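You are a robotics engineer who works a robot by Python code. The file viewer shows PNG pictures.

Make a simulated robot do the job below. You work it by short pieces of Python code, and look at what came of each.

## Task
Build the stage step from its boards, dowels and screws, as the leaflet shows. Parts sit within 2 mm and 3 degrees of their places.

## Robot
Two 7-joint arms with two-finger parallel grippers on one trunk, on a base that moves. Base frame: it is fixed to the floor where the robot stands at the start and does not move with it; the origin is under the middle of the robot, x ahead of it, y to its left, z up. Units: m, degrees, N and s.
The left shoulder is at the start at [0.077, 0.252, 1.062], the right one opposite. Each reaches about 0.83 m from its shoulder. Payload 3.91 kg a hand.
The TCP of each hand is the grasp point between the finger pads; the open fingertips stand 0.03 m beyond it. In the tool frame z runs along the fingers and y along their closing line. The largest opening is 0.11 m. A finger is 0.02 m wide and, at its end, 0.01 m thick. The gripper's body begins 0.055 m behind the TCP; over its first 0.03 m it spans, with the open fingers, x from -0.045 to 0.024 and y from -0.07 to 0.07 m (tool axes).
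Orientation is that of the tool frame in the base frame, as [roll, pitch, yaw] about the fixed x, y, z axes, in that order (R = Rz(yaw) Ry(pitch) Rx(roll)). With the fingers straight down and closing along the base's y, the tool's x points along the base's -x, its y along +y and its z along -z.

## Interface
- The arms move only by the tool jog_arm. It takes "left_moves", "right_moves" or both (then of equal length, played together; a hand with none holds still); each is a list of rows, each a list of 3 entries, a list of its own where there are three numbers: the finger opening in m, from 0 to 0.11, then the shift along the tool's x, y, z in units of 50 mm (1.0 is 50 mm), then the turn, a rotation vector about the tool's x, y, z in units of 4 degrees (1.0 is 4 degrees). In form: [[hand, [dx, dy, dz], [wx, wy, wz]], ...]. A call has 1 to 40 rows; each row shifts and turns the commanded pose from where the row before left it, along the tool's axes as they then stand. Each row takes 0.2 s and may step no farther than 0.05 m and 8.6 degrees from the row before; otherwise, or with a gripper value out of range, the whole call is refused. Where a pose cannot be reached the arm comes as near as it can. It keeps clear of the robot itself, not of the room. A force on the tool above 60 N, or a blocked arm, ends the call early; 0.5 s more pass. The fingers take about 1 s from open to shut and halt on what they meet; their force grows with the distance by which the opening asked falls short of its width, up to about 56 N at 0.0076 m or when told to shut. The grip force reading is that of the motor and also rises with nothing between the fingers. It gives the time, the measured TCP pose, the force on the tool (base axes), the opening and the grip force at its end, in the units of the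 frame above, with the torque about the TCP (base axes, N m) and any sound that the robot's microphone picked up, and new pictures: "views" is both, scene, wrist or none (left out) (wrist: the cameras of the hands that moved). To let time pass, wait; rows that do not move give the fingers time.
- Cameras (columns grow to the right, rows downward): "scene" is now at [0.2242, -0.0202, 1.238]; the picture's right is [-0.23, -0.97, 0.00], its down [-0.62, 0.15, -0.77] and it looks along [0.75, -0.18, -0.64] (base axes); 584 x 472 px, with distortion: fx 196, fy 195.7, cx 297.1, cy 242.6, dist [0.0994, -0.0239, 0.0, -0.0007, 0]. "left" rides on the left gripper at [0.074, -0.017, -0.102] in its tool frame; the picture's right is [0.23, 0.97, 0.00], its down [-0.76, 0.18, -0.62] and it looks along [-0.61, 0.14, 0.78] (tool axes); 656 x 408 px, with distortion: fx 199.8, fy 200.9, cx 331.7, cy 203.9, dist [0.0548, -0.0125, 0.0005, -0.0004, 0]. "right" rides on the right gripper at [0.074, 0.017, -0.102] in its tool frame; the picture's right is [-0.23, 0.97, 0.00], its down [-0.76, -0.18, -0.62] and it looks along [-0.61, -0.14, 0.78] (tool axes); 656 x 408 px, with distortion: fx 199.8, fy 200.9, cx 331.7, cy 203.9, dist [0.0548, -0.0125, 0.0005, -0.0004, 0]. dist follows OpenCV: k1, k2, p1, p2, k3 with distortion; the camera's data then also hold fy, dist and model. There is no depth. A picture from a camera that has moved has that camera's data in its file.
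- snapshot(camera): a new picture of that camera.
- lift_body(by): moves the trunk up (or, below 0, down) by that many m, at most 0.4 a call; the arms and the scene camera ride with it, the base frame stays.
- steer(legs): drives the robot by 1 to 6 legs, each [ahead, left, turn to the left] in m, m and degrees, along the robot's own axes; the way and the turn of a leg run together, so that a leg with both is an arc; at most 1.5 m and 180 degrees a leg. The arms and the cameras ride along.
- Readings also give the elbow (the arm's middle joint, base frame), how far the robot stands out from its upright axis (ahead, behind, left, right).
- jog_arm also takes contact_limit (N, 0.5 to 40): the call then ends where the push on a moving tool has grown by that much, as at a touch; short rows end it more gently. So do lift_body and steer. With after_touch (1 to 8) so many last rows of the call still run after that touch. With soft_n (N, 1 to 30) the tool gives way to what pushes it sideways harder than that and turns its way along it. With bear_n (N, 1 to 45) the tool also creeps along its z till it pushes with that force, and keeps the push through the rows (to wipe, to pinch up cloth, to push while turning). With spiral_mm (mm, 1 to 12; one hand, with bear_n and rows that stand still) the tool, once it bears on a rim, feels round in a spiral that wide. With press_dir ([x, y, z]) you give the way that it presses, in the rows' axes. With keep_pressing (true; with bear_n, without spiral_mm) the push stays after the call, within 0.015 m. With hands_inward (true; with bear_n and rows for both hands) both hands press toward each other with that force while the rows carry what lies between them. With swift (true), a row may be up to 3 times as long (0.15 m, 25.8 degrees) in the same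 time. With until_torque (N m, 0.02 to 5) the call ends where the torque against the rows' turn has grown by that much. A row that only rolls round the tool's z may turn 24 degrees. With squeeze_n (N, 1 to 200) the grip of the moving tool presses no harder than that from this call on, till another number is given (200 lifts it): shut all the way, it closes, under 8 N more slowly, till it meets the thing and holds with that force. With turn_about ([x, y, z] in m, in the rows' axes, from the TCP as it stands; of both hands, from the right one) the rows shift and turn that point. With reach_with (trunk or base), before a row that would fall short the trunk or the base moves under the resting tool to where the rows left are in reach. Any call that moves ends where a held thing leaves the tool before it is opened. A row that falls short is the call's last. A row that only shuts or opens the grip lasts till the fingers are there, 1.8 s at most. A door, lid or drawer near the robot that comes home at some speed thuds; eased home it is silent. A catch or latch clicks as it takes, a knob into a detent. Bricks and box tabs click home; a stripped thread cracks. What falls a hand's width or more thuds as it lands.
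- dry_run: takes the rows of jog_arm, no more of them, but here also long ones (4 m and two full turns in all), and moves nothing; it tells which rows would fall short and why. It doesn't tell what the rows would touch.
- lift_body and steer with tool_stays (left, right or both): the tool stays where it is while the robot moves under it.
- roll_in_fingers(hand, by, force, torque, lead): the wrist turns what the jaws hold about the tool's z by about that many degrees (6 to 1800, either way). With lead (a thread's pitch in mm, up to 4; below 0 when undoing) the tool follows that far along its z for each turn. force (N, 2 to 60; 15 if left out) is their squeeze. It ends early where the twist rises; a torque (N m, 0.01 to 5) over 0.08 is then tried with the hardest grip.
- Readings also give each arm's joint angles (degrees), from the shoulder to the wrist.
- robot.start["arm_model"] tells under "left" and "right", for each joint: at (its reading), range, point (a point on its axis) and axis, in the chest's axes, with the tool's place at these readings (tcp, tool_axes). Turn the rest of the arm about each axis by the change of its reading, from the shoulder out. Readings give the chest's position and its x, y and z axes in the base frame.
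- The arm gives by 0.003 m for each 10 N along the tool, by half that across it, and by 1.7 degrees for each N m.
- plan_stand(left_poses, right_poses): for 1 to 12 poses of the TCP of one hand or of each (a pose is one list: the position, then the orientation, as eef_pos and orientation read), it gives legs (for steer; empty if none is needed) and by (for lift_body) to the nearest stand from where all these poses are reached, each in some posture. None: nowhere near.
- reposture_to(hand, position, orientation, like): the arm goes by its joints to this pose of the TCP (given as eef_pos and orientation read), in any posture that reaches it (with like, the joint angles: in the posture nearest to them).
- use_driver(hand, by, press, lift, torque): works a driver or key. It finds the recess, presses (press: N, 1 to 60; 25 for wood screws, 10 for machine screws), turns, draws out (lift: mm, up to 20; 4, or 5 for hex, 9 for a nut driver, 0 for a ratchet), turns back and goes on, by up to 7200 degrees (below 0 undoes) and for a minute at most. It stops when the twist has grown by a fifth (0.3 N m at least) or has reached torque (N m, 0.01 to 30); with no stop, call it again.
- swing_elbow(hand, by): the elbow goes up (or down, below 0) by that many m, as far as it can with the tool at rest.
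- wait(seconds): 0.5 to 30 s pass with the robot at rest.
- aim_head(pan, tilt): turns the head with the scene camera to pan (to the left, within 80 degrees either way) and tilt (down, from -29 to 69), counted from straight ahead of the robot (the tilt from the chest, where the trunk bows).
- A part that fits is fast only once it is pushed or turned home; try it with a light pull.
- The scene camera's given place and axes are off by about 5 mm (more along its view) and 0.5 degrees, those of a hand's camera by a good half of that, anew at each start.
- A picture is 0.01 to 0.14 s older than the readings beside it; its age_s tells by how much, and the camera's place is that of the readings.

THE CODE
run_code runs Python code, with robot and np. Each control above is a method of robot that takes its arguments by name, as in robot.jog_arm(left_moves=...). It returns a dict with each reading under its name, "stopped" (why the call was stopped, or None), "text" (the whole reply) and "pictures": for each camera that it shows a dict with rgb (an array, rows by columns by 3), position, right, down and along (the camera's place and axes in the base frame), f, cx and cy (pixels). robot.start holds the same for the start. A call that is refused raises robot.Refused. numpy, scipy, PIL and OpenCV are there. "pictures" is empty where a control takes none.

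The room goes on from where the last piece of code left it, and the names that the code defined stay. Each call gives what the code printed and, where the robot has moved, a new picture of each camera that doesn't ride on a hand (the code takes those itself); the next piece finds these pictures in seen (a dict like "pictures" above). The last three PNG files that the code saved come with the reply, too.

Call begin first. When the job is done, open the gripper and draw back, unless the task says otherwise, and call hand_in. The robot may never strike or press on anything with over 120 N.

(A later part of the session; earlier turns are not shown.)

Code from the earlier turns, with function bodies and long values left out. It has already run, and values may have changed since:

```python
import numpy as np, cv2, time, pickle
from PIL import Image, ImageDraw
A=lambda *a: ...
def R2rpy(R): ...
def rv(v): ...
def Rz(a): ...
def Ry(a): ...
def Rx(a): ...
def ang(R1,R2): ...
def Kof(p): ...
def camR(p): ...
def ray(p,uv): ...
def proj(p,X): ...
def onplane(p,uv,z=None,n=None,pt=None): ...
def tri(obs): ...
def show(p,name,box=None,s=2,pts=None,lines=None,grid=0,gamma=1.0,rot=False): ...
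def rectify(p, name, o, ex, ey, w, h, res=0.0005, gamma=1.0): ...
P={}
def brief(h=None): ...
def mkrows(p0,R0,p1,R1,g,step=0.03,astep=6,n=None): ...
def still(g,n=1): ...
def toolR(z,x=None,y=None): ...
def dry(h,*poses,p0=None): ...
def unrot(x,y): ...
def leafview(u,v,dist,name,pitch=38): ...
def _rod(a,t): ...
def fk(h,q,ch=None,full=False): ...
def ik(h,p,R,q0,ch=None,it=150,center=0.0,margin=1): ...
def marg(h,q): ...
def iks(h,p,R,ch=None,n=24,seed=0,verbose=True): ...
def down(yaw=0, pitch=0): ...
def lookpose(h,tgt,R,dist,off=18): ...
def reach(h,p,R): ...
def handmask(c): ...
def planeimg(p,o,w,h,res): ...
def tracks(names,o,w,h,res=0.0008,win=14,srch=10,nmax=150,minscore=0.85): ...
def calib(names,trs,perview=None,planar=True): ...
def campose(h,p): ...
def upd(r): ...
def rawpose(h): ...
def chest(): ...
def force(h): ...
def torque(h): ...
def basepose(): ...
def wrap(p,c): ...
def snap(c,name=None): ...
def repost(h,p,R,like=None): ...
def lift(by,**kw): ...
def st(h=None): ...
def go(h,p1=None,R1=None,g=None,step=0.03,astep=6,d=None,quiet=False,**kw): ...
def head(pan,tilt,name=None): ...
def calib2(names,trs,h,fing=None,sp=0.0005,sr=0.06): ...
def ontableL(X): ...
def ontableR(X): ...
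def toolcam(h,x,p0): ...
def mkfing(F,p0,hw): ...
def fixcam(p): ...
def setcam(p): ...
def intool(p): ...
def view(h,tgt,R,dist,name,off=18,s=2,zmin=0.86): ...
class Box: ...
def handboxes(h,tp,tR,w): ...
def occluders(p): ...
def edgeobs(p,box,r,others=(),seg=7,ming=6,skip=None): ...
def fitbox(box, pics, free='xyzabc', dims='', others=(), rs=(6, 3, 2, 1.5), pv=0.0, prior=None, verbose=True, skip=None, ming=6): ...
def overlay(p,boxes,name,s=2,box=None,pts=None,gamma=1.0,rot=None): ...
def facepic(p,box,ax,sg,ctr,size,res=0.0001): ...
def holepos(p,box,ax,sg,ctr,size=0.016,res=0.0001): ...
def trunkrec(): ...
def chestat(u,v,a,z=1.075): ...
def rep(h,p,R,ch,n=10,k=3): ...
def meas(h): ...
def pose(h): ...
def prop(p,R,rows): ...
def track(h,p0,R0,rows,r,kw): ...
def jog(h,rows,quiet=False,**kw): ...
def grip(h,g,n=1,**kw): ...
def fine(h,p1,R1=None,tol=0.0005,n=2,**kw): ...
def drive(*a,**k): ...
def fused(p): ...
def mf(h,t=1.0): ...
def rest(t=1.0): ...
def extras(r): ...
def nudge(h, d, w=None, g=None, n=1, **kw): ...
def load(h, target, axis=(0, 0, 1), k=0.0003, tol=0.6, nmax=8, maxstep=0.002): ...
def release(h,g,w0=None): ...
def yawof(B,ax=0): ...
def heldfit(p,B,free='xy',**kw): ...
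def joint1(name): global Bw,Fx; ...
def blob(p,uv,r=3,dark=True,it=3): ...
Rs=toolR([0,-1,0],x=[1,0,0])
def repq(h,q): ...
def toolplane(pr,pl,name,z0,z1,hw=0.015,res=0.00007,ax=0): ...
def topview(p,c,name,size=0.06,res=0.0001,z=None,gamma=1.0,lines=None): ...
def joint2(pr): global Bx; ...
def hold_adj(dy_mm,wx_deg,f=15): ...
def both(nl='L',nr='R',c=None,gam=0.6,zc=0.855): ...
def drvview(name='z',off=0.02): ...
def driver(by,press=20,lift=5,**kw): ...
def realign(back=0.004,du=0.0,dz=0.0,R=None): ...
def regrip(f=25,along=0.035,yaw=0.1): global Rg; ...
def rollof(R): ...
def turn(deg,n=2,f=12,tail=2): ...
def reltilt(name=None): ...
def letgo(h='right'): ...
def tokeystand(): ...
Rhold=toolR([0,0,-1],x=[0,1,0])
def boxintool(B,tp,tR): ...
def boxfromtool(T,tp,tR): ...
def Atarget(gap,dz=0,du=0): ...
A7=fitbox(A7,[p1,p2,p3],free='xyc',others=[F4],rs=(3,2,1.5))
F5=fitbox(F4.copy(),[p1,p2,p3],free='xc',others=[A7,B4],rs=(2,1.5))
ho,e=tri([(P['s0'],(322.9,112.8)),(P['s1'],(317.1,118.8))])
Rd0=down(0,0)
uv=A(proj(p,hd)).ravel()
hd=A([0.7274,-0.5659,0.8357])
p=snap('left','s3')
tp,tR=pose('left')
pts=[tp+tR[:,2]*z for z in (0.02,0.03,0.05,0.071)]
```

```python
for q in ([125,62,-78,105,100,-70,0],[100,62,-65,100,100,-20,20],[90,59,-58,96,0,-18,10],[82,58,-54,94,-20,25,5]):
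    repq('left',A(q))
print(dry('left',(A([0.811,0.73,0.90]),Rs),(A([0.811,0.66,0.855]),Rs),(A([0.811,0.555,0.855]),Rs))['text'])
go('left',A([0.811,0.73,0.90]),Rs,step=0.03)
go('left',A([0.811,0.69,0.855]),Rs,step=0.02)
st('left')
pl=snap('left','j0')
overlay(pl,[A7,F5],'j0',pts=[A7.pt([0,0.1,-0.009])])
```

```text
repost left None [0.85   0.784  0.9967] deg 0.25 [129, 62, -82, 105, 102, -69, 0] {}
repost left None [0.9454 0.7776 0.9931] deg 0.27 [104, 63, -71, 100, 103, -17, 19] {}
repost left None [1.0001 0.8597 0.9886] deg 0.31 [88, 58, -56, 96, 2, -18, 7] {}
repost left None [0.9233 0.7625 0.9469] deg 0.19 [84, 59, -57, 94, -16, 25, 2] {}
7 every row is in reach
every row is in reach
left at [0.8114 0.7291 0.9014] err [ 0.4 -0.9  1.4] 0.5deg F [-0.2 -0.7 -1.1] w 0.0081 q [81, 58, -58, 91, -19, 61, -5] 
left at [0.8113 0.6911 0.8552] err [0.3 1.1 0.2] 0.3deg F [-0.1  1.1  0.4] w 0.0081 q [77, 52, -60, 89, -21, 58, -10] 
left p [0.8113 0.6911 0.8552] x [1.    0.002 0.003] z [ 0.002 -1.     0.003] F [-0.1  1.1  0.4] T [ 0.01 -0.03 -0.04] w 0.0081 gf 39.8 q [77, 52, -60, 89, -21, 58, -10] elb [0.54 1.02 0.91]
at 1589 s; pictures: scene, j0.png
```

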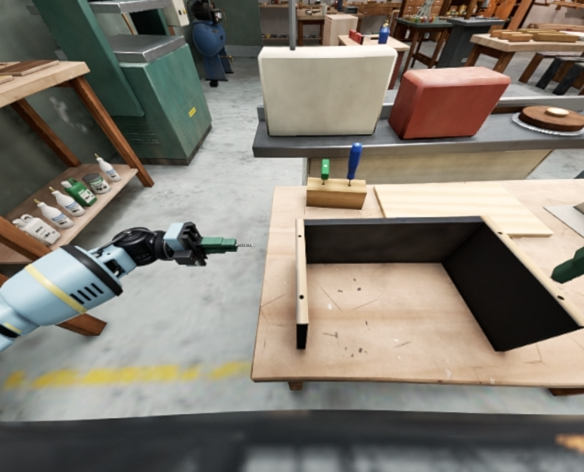

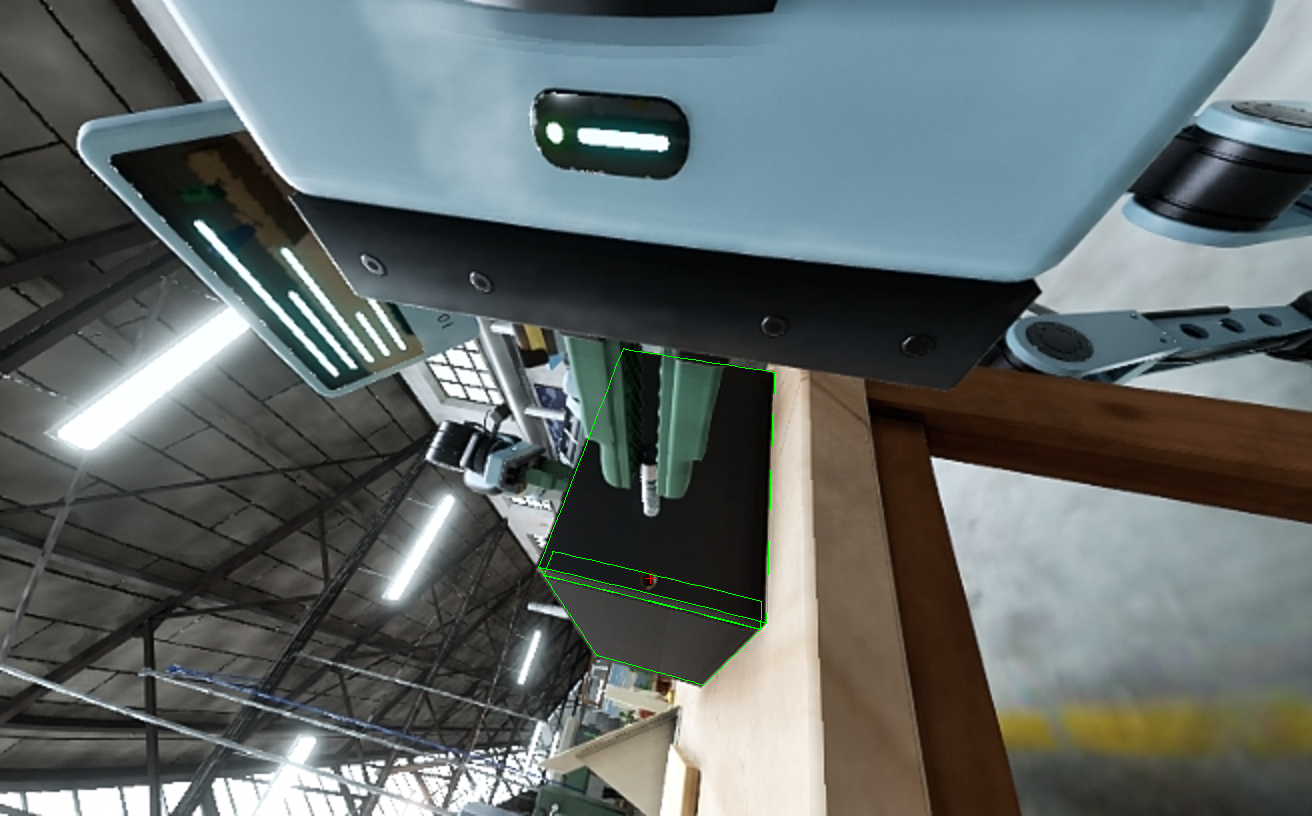

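```python
go('right',A([0.70,0.30,1.04]),Rhold,step=0.04)
go('right',A([0.77,0.45,1.02]),toolR([0,0,-1],x=[0.2,1,0]),step=0.03,g=0.04); p1=snap('right','j1')
go('right',A([0.812,0.465,0.975]),Rhold,step=0.02); p2=snap('right','j2')
A8=fitbox(A7.copy(),[p1,p2],free='xyc',others=[F5],rs=(3,2,1.5))
F6=fitbox(F5.copy(),[p1,p2],free='xc',others=[A8],rs=(3,2,1.5))
overlay(p1,[A8,F6],'j1'); overlay(p2,[A8,F6],'j2')
topview(p2,A([0.812,0.49,0.93]),'j2t',size=0.06,z=0.93)
```

```text
right at [0.6996 0.2997 1.0393] err [-0.4 -0.3 -0.7] 0.1deg F [-0.1  0.8  0.7] w 0.05 q [143, 52, -82, 120, -67, 104, -18] 
right at [0.7697 0.4507 1.0213] err [-0.3  0.7  1.3] 0.2deg F [-0.2  0.  -1.2] w 0.0403 q [141, 23, -87, 98, -71, 98, -3] 
right at [0.8116 0.4645 0.9753] err [-0.4 -0.5  0.3] 0.2deg F [-0.   0.5 -0.7] w 0.0403 q [135, 19, -90, 90, -78, 94, -19] 
Box(c=[711.7 507.1 855. ] x=[ 0.  0. -1.] y=[1.     0.0014 0.    ] z=[ 0.0014 -1.      0.    ] dim=[150. 218.  18.]) n [93, 119] med px 0.24 sd [0.18 0.04 0.5 ] 
Box(c=[813.  321.1 855. ] x=[-1.     -0.0023  0.    ] y=[ 0.0023 -1.      0.    ] z=[0. 0. 1.] dim=[ 17.  360.  149.5]) n [16, 46] med px 0.13 sd [0.26 2.05]
at 1594 s; pictures: scene, j1.png, j2.png, j2t.png
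```

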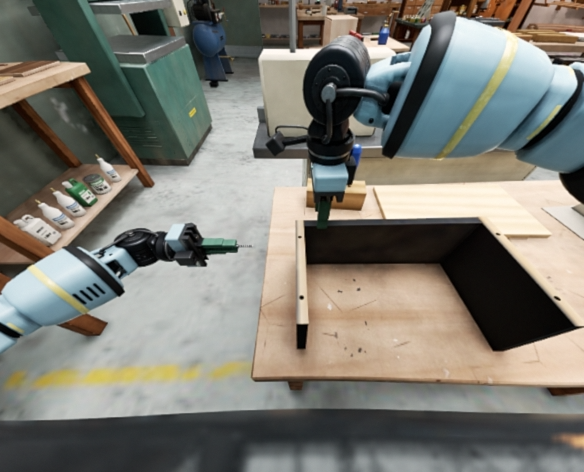

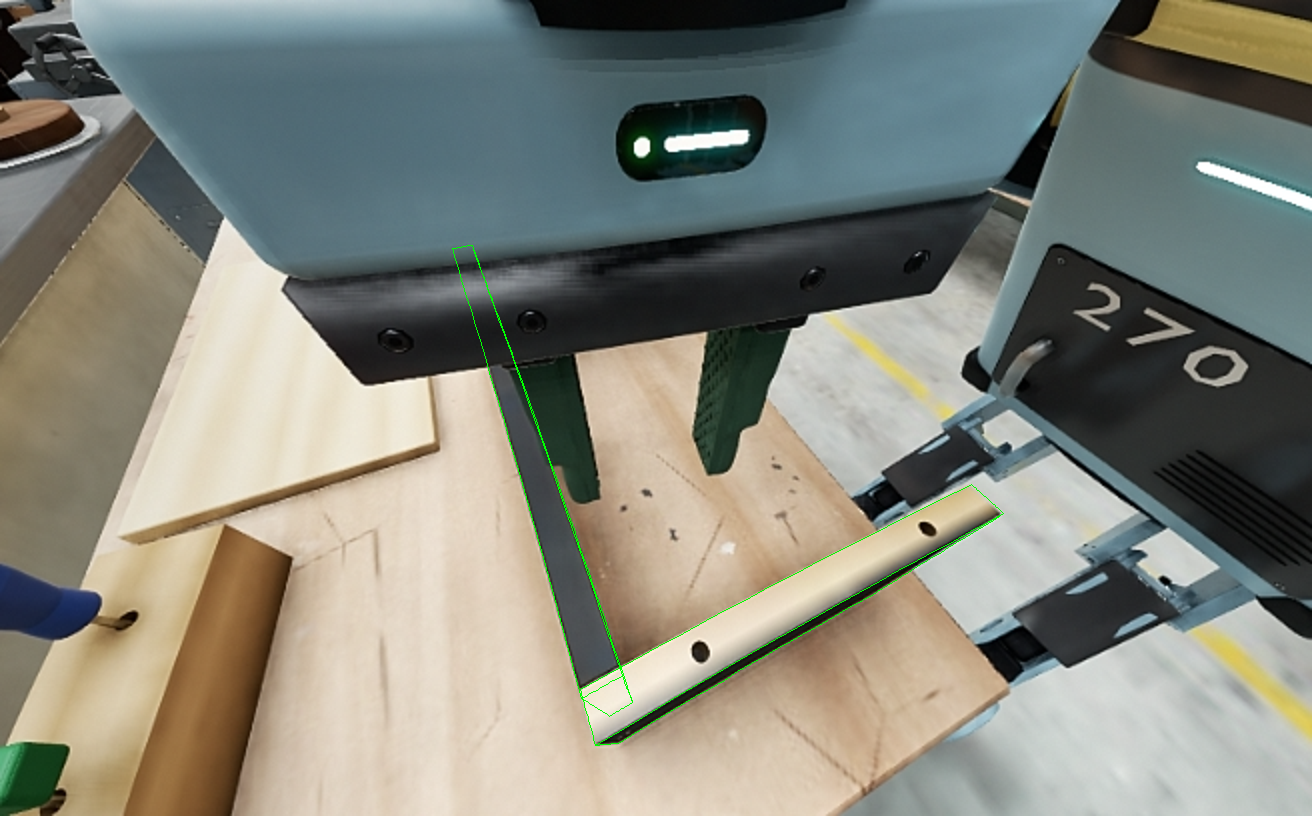

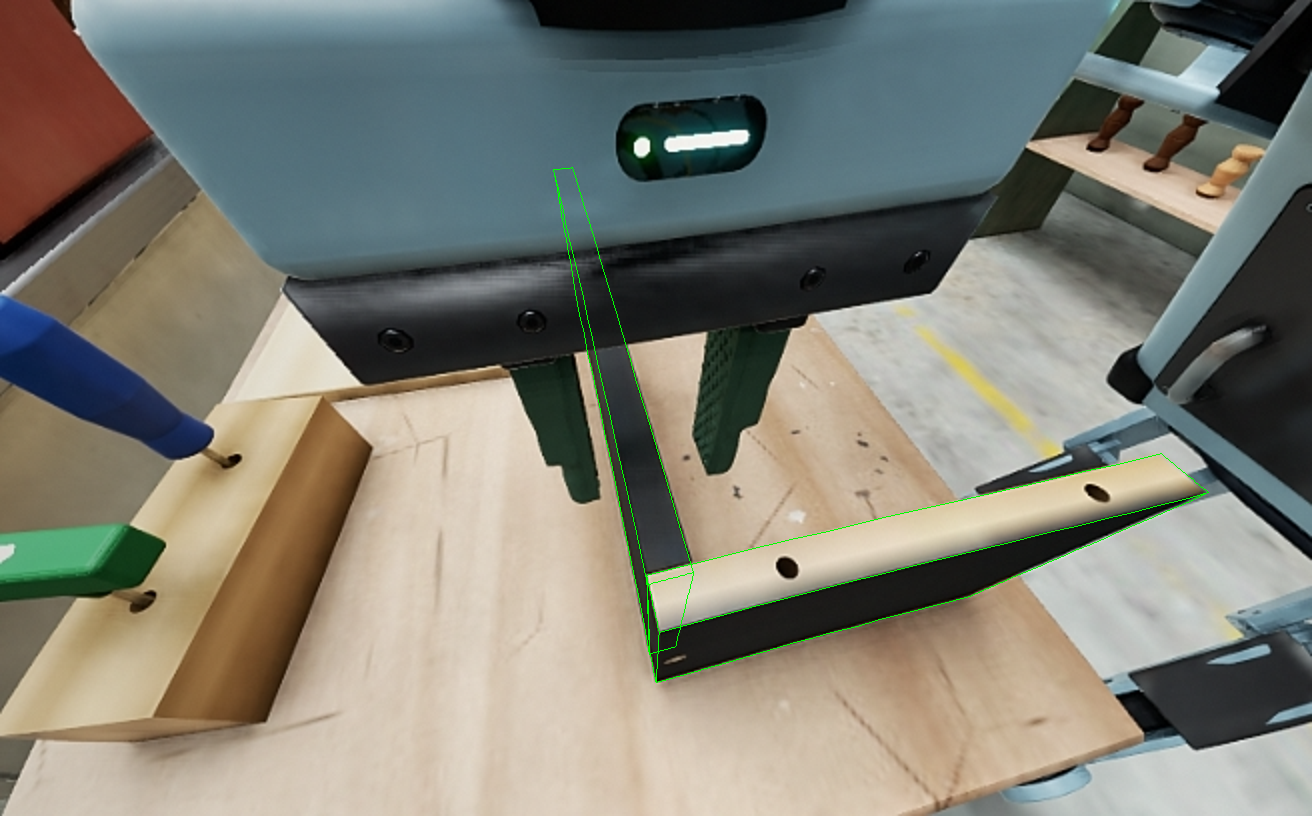

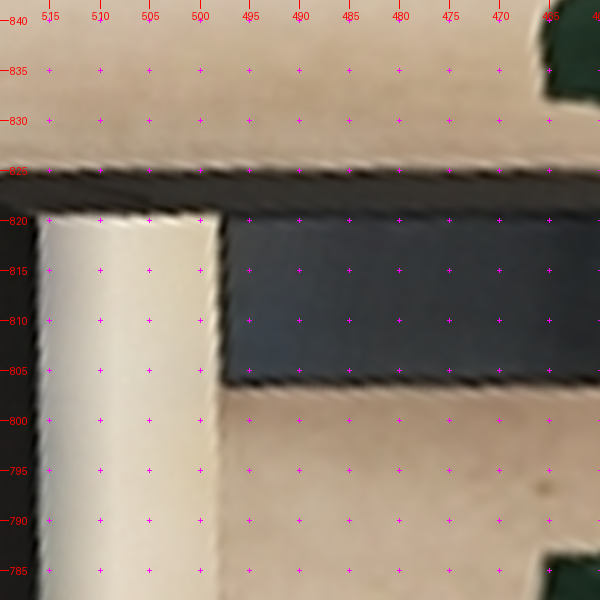

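```python
F6.c[1]=0.318
Rg=toolR([0,0,-1],x=[-0.002,1,0]); gp=A([0.8123,0.463,0.905])
go('right',gp,Rg,step=0.008,contact_limit=3)
fine('right',gp,Rg,tol=0.0003)
p1=snap('right','j3'); topview(p1,A([0.812,0.49,0.93]),'j3t',size=0.06,z=0.93)
grip('right',0.026); grip('right',0.0,squeeze_n=10); print(mf('right'),torque('right')); st('right')
p2=snap('right','j4'); topview(p2,A([0.812,0.49,0.93]),'j4t',size=0.06,z=0.93)
```

```text
right at [0.8117 0.4634 0.9034] err [-0.6  0.4 -1.6] 0.4deg F [-0.6  0.6  0.4] w 0.0403 q [129, 20, -94, 93, -84, 89, -18] 
right fine [0.8124 0.4628 0.9051] err [ 0.1 -0.2  0.1] 0.43deg F [-0.8  0.4 -0.4] q [129, 21, -93, 93, -84, 88, -18]
grip right 0.025 0.1 F [0. 0. 0.] T [ 0.01  0.02 -0.02] 
grip right 0.018 11.5 F [ 0.5 -0.6  0.5] T [-0.01  0.13  0.1 ] 
[ 0.2231 -0.4454  0.32  ] [0.0229 0.1004 0.1   ]
right p [0.8125 0.4629 0.9051] x [-0.002  1.    -0.   ] z [ 0.002  0.    -1.   ] F [ 0.9  0.3 -0.4] T [0.02 0.1  0.1 ] w 0.018 gf 10.9 q [129, 20, -93, 92, -84, 89, -18] elb [0.68 0.18 1.1 ]
at 1602 s; pictures: scene, j3t.png, j4t.png
```

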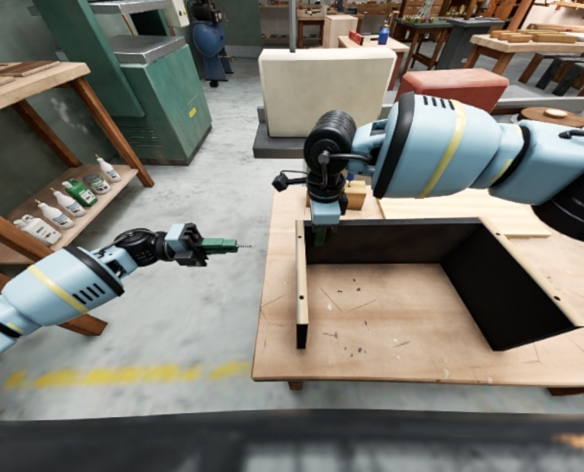

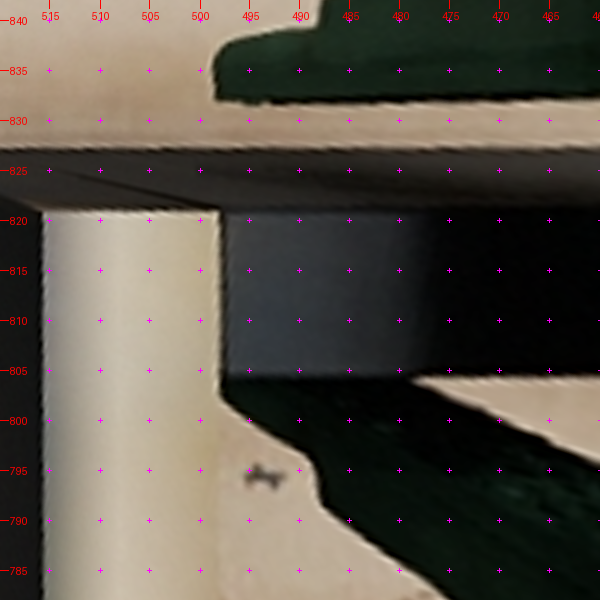

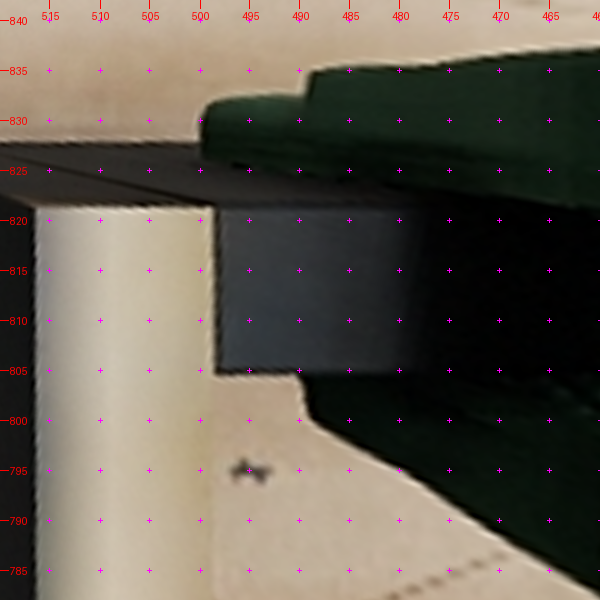

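```python
nudge('right',[0,0,0],w=[0,0.15,0.2]); print(mf('right'),torque('right'))
grip('right',0.0,squeeze_n=200); print(mf('right'),torque('right'))
r=jog('right',still(0.0,10),bear_n=30,keep_pressing=True); print(r['text'][:400])
print(mf('right'),torque('right')); st('right')
p2=snap('right','j5'); topview(p2,A([0.812,0.49,0.93]),'j5t',size=0.06,z=0.93)
```

```text
[ 0.3752 -0.0368 -0.08  ] [-0.0152  0.0164  0.07  ]
grip right 0.0176 55.7 F [1.1 0.5 0.7] T [-0.02 -0.02  0.  ] 
[-0.1273 -0.0995 -0.04  ] [-0.0204 -0.0372  0.01  ]
  jog right stopped: None {'right_still pressing with': 30}
clock: 1607.1
left_eef_pos: [0.9704, 0.4384, 0.858]
left_orientation: [89.8, -0.3, -16.1]
left_ft_force: [0.5, -0.5, -0.1]
left_mean force: [0.13, -0.24, 0.15]
left_torque: [0.02, 0.01, 0.0]
left_gripper_width: 0.0081
left_finger_force: 40.2
left_joint angles: [76.8, 51.4, -60.0, 88.2, -21.1, 58.7, -10.0]
left_elbow: [0.8036, 0.8234, 0.9125]
right_eef_pos: [0.9099, 0.2173, 0.9053]
right_orientatio
[-0.4771 -2.9815 30.84  ] [-0.2036  0.3782  0.04  ]
right p [0.8133 0.4631 0.9049] x [-0.002  1.    -0.   ] z [ 0.002  0.    -1.   ] F [-0.8 -3.6 31.1] T [-0.2   0.38  0.04] w 0.0175 gf 55.5 q [128, 20, -93, 92, -84, 89, -19] elb [0.69 0.18 1.09]
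at 1608 s; pictures: scene, j5t.png
```

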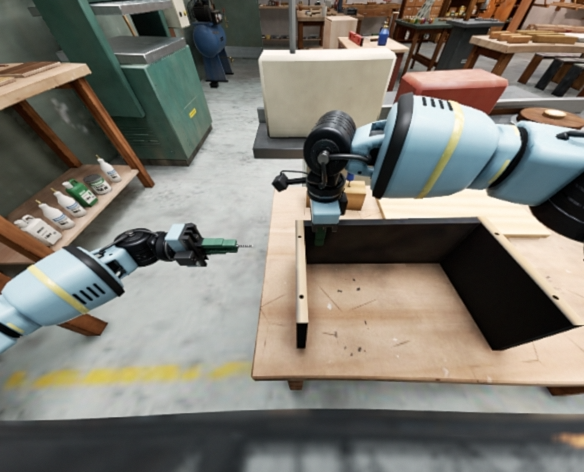

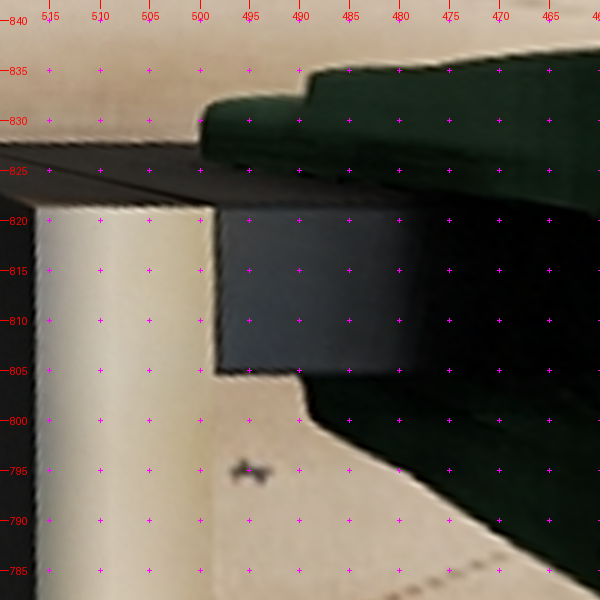

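```python
hole=A([0.8125,0.5163,0.855])
Rs2=toolR([0.002,-1,0],x=[1,0,0])
go('left',hole+[0,0.0715+0.03,0],Rs2,step=0.015); pa=snap('left','j6')
go('left',hole+[0,0.0715+0.010,0],Rs2,step=0.005,contact_limit=2); fine('left',hole+[0,0.0815,0],Rs2)
pb=snap('left','j7'); tp,tR=pose('left')
A8.c=A([0.7125,0.5073,0.855])
for p in (pa,pb):
    try: print(holepos(p,A8,2,-1,(0,0.1)))
    except Exception as e: print('holepos',e)
uv=A(proj(pb,hole)).ravel(); print(uv)
show(pb,'j7',box=(int(uv[0])-40,int(uv[1])-40,int(uv[0])+40,int(uv[1])+60),s=8,pts=[hole,tp+tR[:,2]*0.0715],gamma=0.6)
uv=A(proj(pa,hole)).ravel(); print(uv)
show(pa,'j6',box=(int(uv[0])-40,int(uv[1])-40,int(uv[0])+40,int(uv[1])+60),s=8,pts=[hole],gamma=0.6)
```

```text
left at [0.8093 0.6185 0.8554] err [-3.2  0.7  0.4] 0.4deg F [0.4 0.8 0. ] w 0.0081 q [78, 44, -63, 91, -25, 50, -7] {'right_still pressing with': 30}
left at [0.8155 0.597  0.8536] err [ 3.  -0.8 -1.4] 0.1deg F [ 0.3  0.9 -0.2] w 0.0081 q [79, 42, -63, 90, -27, 48, -6] {'right_still pressing with': 30}
left fine [0.8125 0.5978 0.8547] err [-0.   0.  -0.3] 0.43deg F [-0.1  1.  -0.5] q [79, 42, -63, 91, -26, 47, -6]
holepos index 2 is out of bounds for axis 0 with size 2
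holepos index 2 is out of bounds for axis 0 with size 2
[331.3572 145.2617]
[332.1575 133.5019]
at 1613 s; pictures: scene, j7.png, j6.png
```

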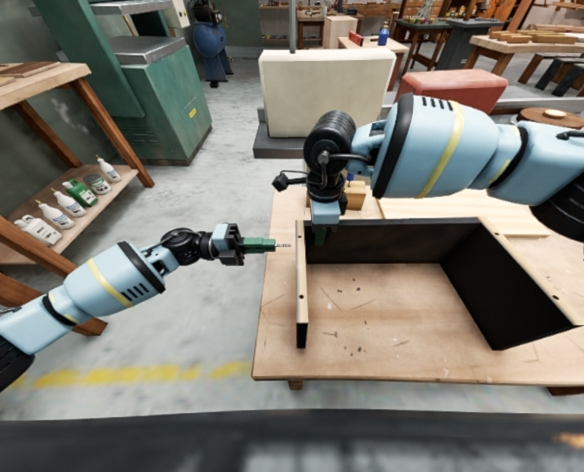

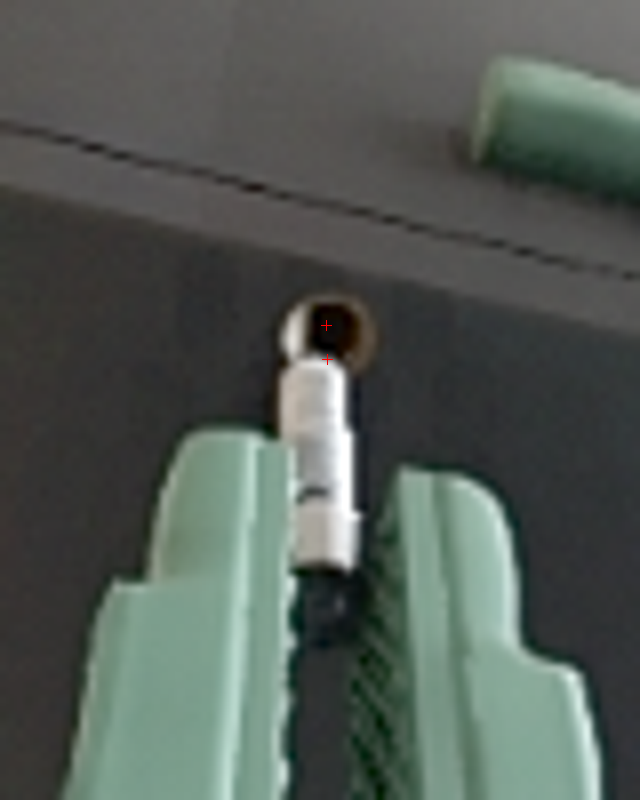

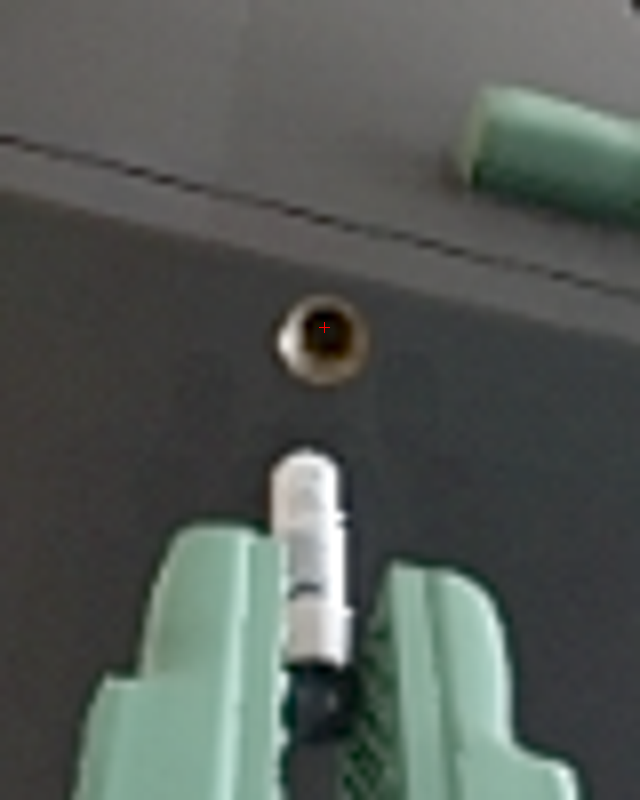

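```python
def facev(p,c,name,size=0.04,res=0.00005,gamma=0.6):
    n=int(size/res); xs=(np.arange(n)-n/2+0.5)*res
    U,Z=np.meshgrid(xs,-xs)
    X=np.stack([c[0]-U, np.full_like(U,c[1]), c[2]+Z],-1).reshape(-1,3)
    uv=A(proj(p,X)).reshape(n,n,2).astype(np.float32)
    im=cv2.remap(p['rgb'],uv[...,0],uv[...,1],cv2.INTER_CUBIC)
    im=(255*(im/255.)**gamma).astype(np.uint8); I=Image.fromarray(im); d=ImageDraw.Draw(I)
    for k in range(-20,21,2):
        for j in range(-20,21,2):
            x=n/2+k*0.001/res; y=n/2+j*0.001/res
            d.point([(x,y),(x+1,y),(x,y+1),(x-1,y),(x,y-1)],fill=(255,0,0) if (k or j) else (0,255,0))
    d.ellipse([n/2-0.005/res,n/2-0.005/res,n/2+0.005/res,n/2+0.005/res],outline=(0,255,0))
    I.save(name+'.png')
facev(pa,hole,'f0',size=0.03); facev(pb,hole,'f1',size=0.03); facev(P['j0'],hole,'f2',size=0.03)
A9=fitbox(A8.copy(),[P['j0'],pa,pb],free='xyz',others=[F6],rs=(2,1.5))
```

```text
Box(c=[711.8 509.5 855.5] x=[ 0.  0. -1.] y=[1.     0.0014 0.    ] z=[ 0.0014 -1.      0.    ] dim=[150. 218.  18.]) n [54, 61, 61] med px 0.32 sd [0.15 0.39 0.12]
at 1613 s; pictures: f0.png, f1.png, f2.png
```

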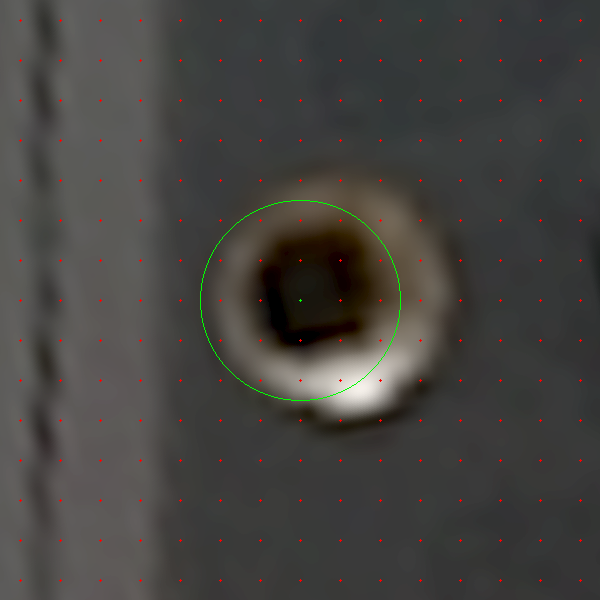

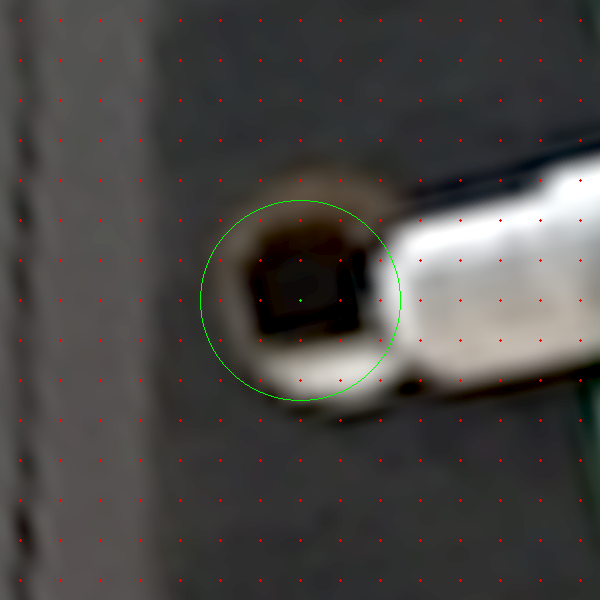

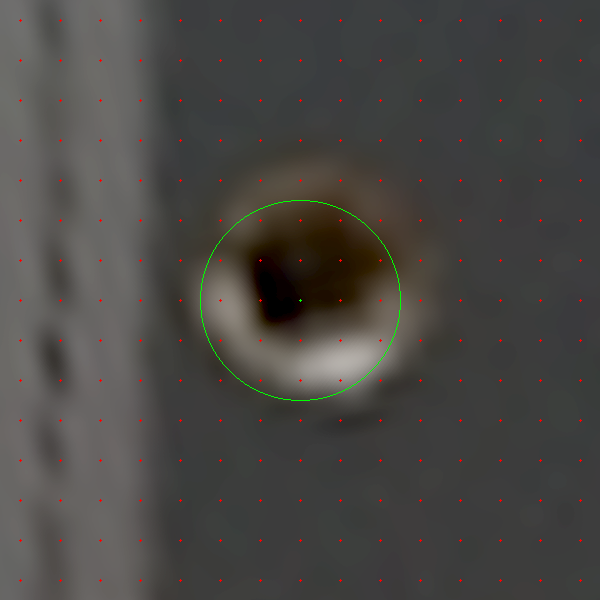

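```python
hole=A([0.8118,0.5185,0.8557])
fine('left',hole+[0,0.0715+0.004,0.001],Rs2)
r=go('left',hole+[0,0.0715-0.008,0.001],Rs2,step=0.002,contact_limit=3)
print(mf('left'),torque('left'))
pb=snap('left','j8'); tp,tR=pose('left'); uv=A(proj(pb,hole)).ravel()
show(pb,'j8',box=(int(uv[0])-40,int(uv[1])-40,int(uv[0])+40,int(uv[1])+60),s=8,pts=[hole],gamma=0.6)
```

```text
left fine [0.8119 0.5943 0.8572] err [0.1 0.3 0.5] 0.31deg F [ 0.1  0.3 -0.1] q [79, 42, -64, 91, -27, 47, -5]
left at [0.8118 0.5824 0.8565] err [-0.   0.4 -0.2] 0.4deg F [-0.9  2.1 -0.2] w 0.0081 q [79, 40, -64, 91, -27, 46, -5] {'right_still pressing with': 30}
[0.5892 1.5562 0.96  ] [-0.0496  0.0273  0.05  ]
at 1618 s; pictures: scene, j8.png
```

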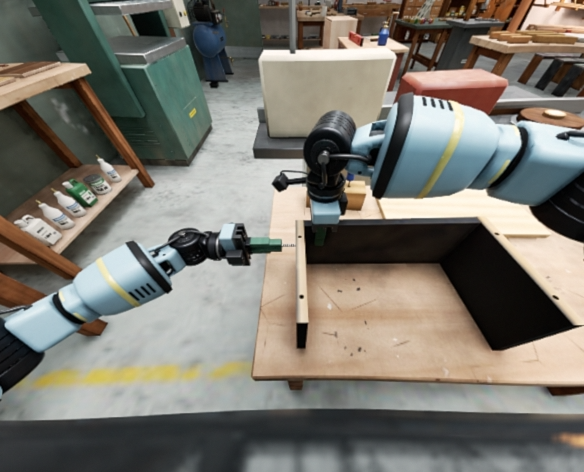

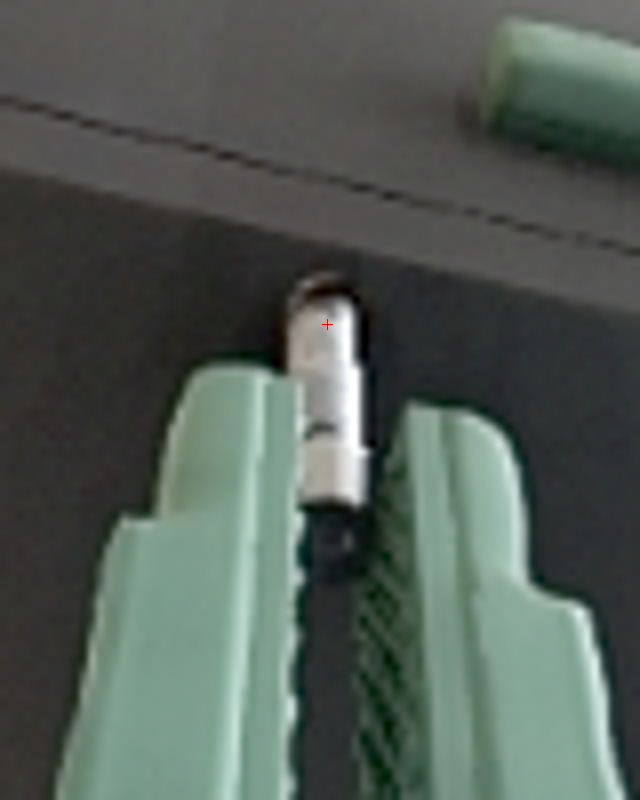

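```python
r=go('left',hole+[0.0002,0.0715-0.024,0.001],Rs2,step=0.0015,contact_limit=3.5)
print(mf('left'),torque('left')); tp,tR=pose('left'); print('depth',(hole[1]+0.0715-tp[1])*1000)
pr=snap('right','j9'); topview(pr,A([0.812,0.49,0.93]),'j9t',size=0.06,z=0.93); show(pr,'j9',s=2,rot=True)
```

```text
jog left stopped: stopped in row 3 (left hand): the force on the tool changed by as much as was asked; the commanded pose now lies on the row's line, as far along as the tool got {'right_still pressing with': 30}
left at [0.8114 0.5828 0.856 ] err [-0.6 16.8 -0.7] 0.5deg F [1.  1.9 0.6] w 0.0081 q [79, 40, -64, 91, -27, 45, -5] {'right_still pressing with': 30}
[0.5201 0.4323 0.02  ] [0.0096 0.0028 0.05  ]
depth 7.191309137413171
at 1620 s; pictures: scene, j9t.png, j9.png
```

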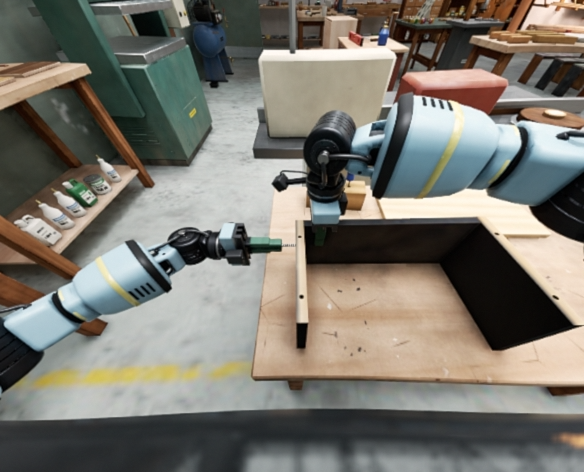

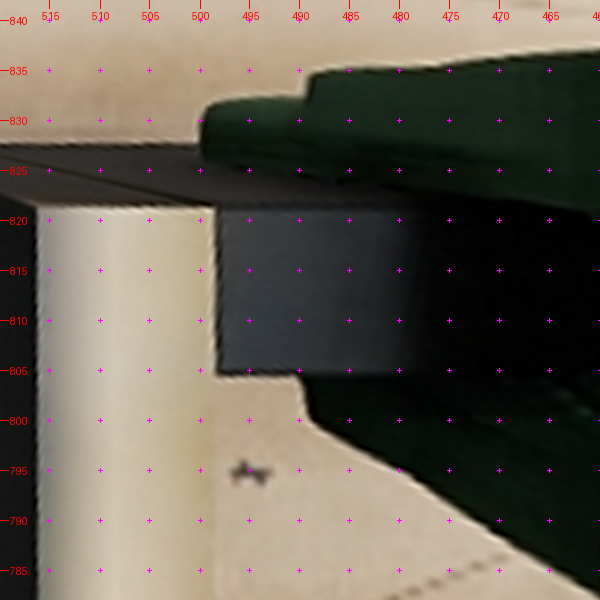

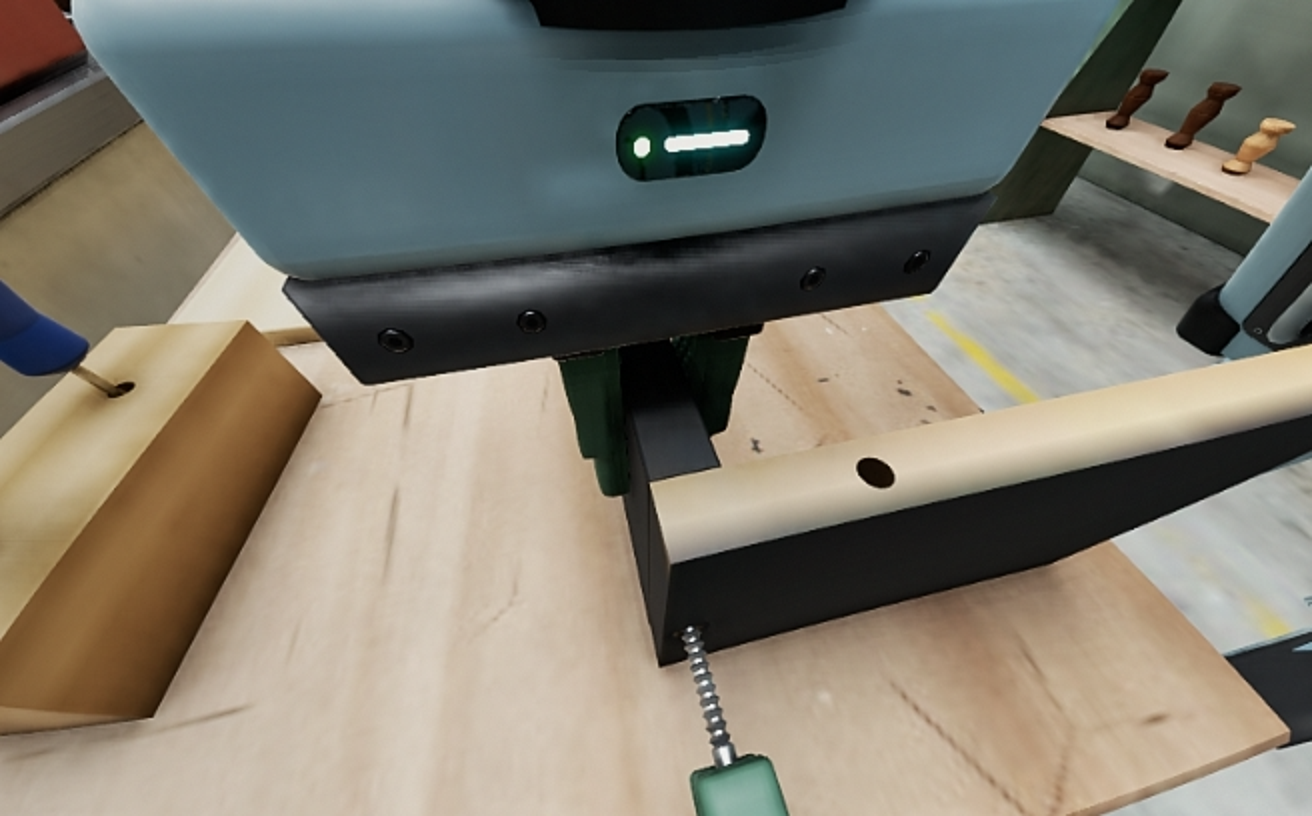

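```python
topview(pr,A([0.812,0.54,0.8555]),'j9s',size=0.07,z=0.8555,gamma=0.7)
pb=snap('left','j10'); uv=A(proj(pb,hole)).ravel()
show(pb,'j10',box=(int(uv[0])-40,int(uv[1])-40,int(uv[0])+40,int(uv[1])+60),s=8,pts=[hole],gamma=0.6)
st()
```

```text
left p [0.8114 0.5828 0.856 ] x [ 1.     0.002 -0.002] z [ 0.002 -1.    -0.002] F [0.6 0.8 1.2] T [0.01 0.   0.05] w 0.0081 gf 40.5 q [80, 40, -64, 91, -28, 46, -5] elb [0.58 0.97 0.89]
right p [0.8133 0.4631 0.9049] x [-0.002  1.    -0.   ] z [ 0.002  0.    -1.   ] F [-1.3 -3.  30.5] T [-0.2   0.34  0.05] w 0.0175 gf 55.3 q [128, 20, -93, 92, -84, 89, -19] elb [0.69 0.18 1.09]
at 1620 s; pictures: j9s.png, j10.png
```

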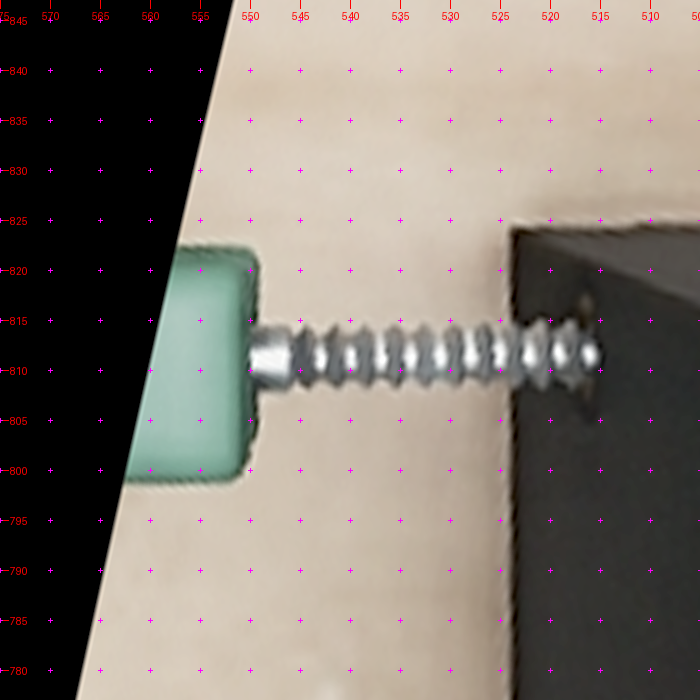

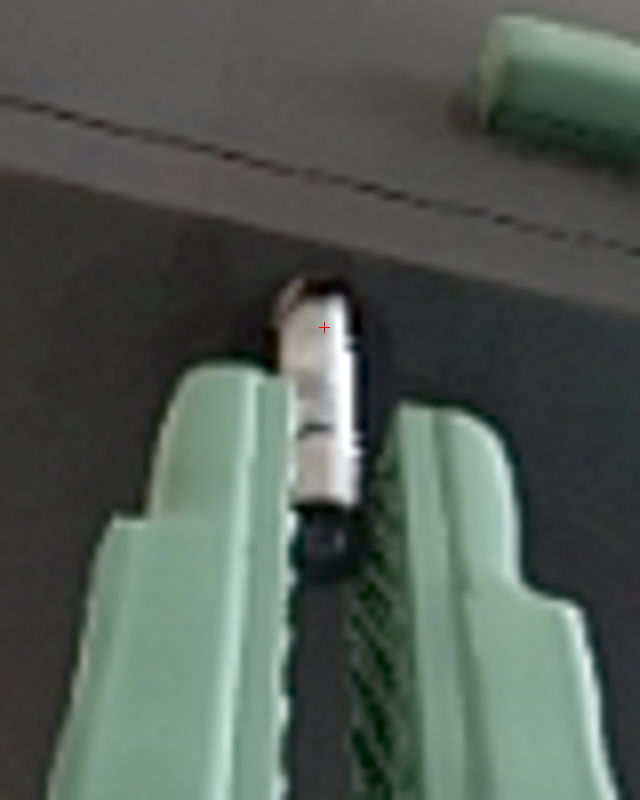

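```python
nudge('left',[0.0006,0.0005,0.0010],w=[0,0,0]); st('left')
tp,tR=pose('left')
r=go('left',A([0.8122,hole[1]+0.0715-0.024,0.8572]),Rs2,step=0.0015,contact_limit=4)
print(mf('left'),torque('left')); tp,tR=pose('left'); print('depth',(hole[1]+0.0715-tp[1])*1000)
pr=snap('right','j9'); topview(pr,A([0.812,0.53,0.8555]),'j9s',size=0.07,z=0.8555,gamma=0.7)
pb=snap('left','j10'); uv=A(proj(pb,hole)).ravel()
show(pb,'j10',box=(int(uv[0])-40,int(uv[1])-40,int(uv[0])+40,int(uv[1])+60),s=8,pts=[hole],gamma=0.6)
```

```text
left p [0.8121 0.5826 0.8571] x [ 1.     0.002 -0.002] z [ 0.002 -1.    -0.002] F [-0.3 -0.2  0. ] T [ 0.    0.02 -0.01] w 0.0081 gf 40.4 q [80, 40, -64, 91, -28, 46, -4] elb [0.58 0.97 0.89]
left at [0.8124 0.5666 0.8572] err [ 0.2  0.6 -0. ] 0.3deg F [-1.2  3.2  0.2] w 0.0081 q [80, 38, -64, 91, -28, 44, -4] {'right_still pressing with': 30}
[-0.6734  2.8555 -0.02  ] [ 0.0068  0.0124 -0.02  ]
depth 23.38480163569745
at 1624 s; pictures: scene, j9s.png, j10.png
```

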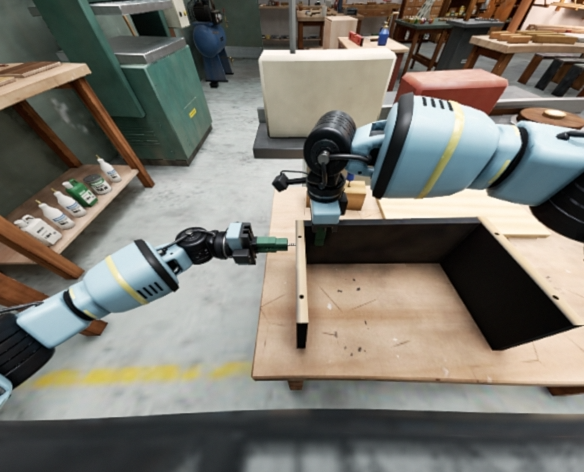

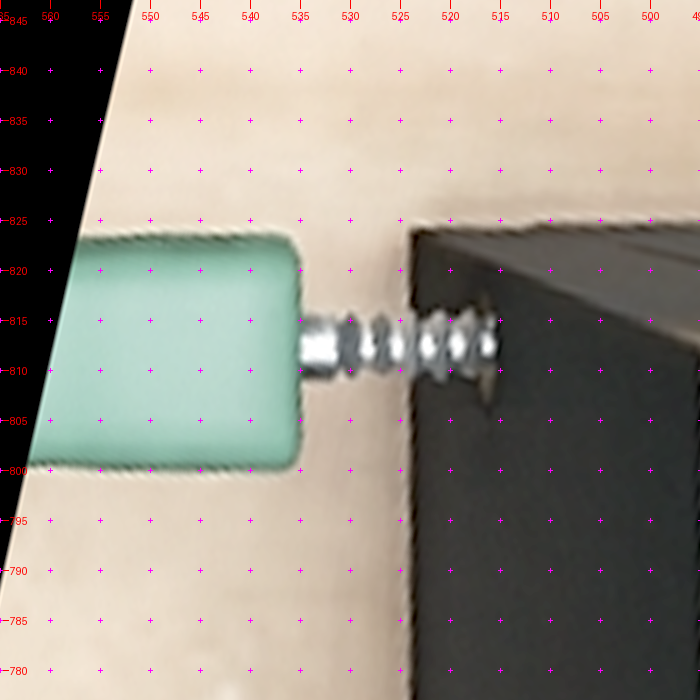

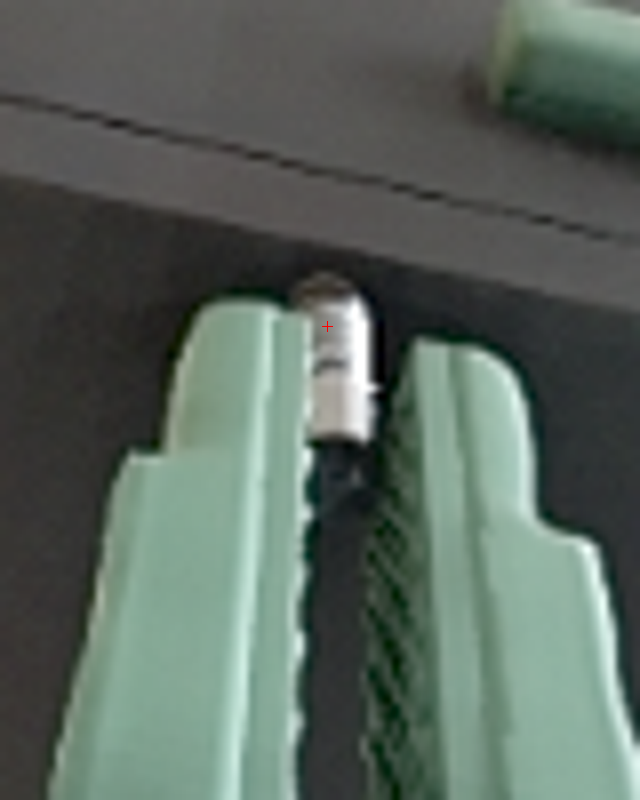

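```python
nudge('left',[-0.0003,0,-0.0008]); print(mf('left'),torque('left'))
rows=still(0.0,5)+[[0.0,[0,0,0],[0,0,2.5]] for _ in range(15)]+still(0.0,2)
r=jog('left',rows,bear_n=10); print(r['stopped'])
print(mf('left'),torque('left')); st()
pr=snap('right','j9'); topview(pr,A([0.812,0.53,0.8555]),'j9s',size=0.07,z=0.8555,gamma=0.7); topview(pr,A([0.812,0.49,0.93]),'j9t',size=0.06,z=0.93)
```

```text
[0.4391 2.5747 1.62  ] [-0.1112 -0.0115 -0.01  ]
  jog left stopped: None {'right_still pressing with': 30}
None
[ 0.0132 10.3132 -0.61  ] [-0.018  0.026 -0.03 ]
left p [0.8126 0.5621 0.8558] x [-0.864 -0.002  0.503] z [ 0.003 -1.     0.002] F [ 0.2 10.3 -0.5] T [-0.02  0.03 -0.03] w 0.0084 gf 34.2 q [62, 25, -34, 91, -61, 58, -135] elb [0.55 0.9  0.81]
right p [0.8133 0.4631 0.9049] x [-0.002  1.    -0.   ] z [ 0.002  0.    -1.   ] F [-0.9 -4.7 30.7] T [-0.16  0.3   0.  ] w 0.0175 gf 55.1 q [128, 20, -93, 92, -84, 89, -19] elb [0.69 0.18 1.1 ]
at 1631 s; pictures: scene, j9s.png, j9t.png
```

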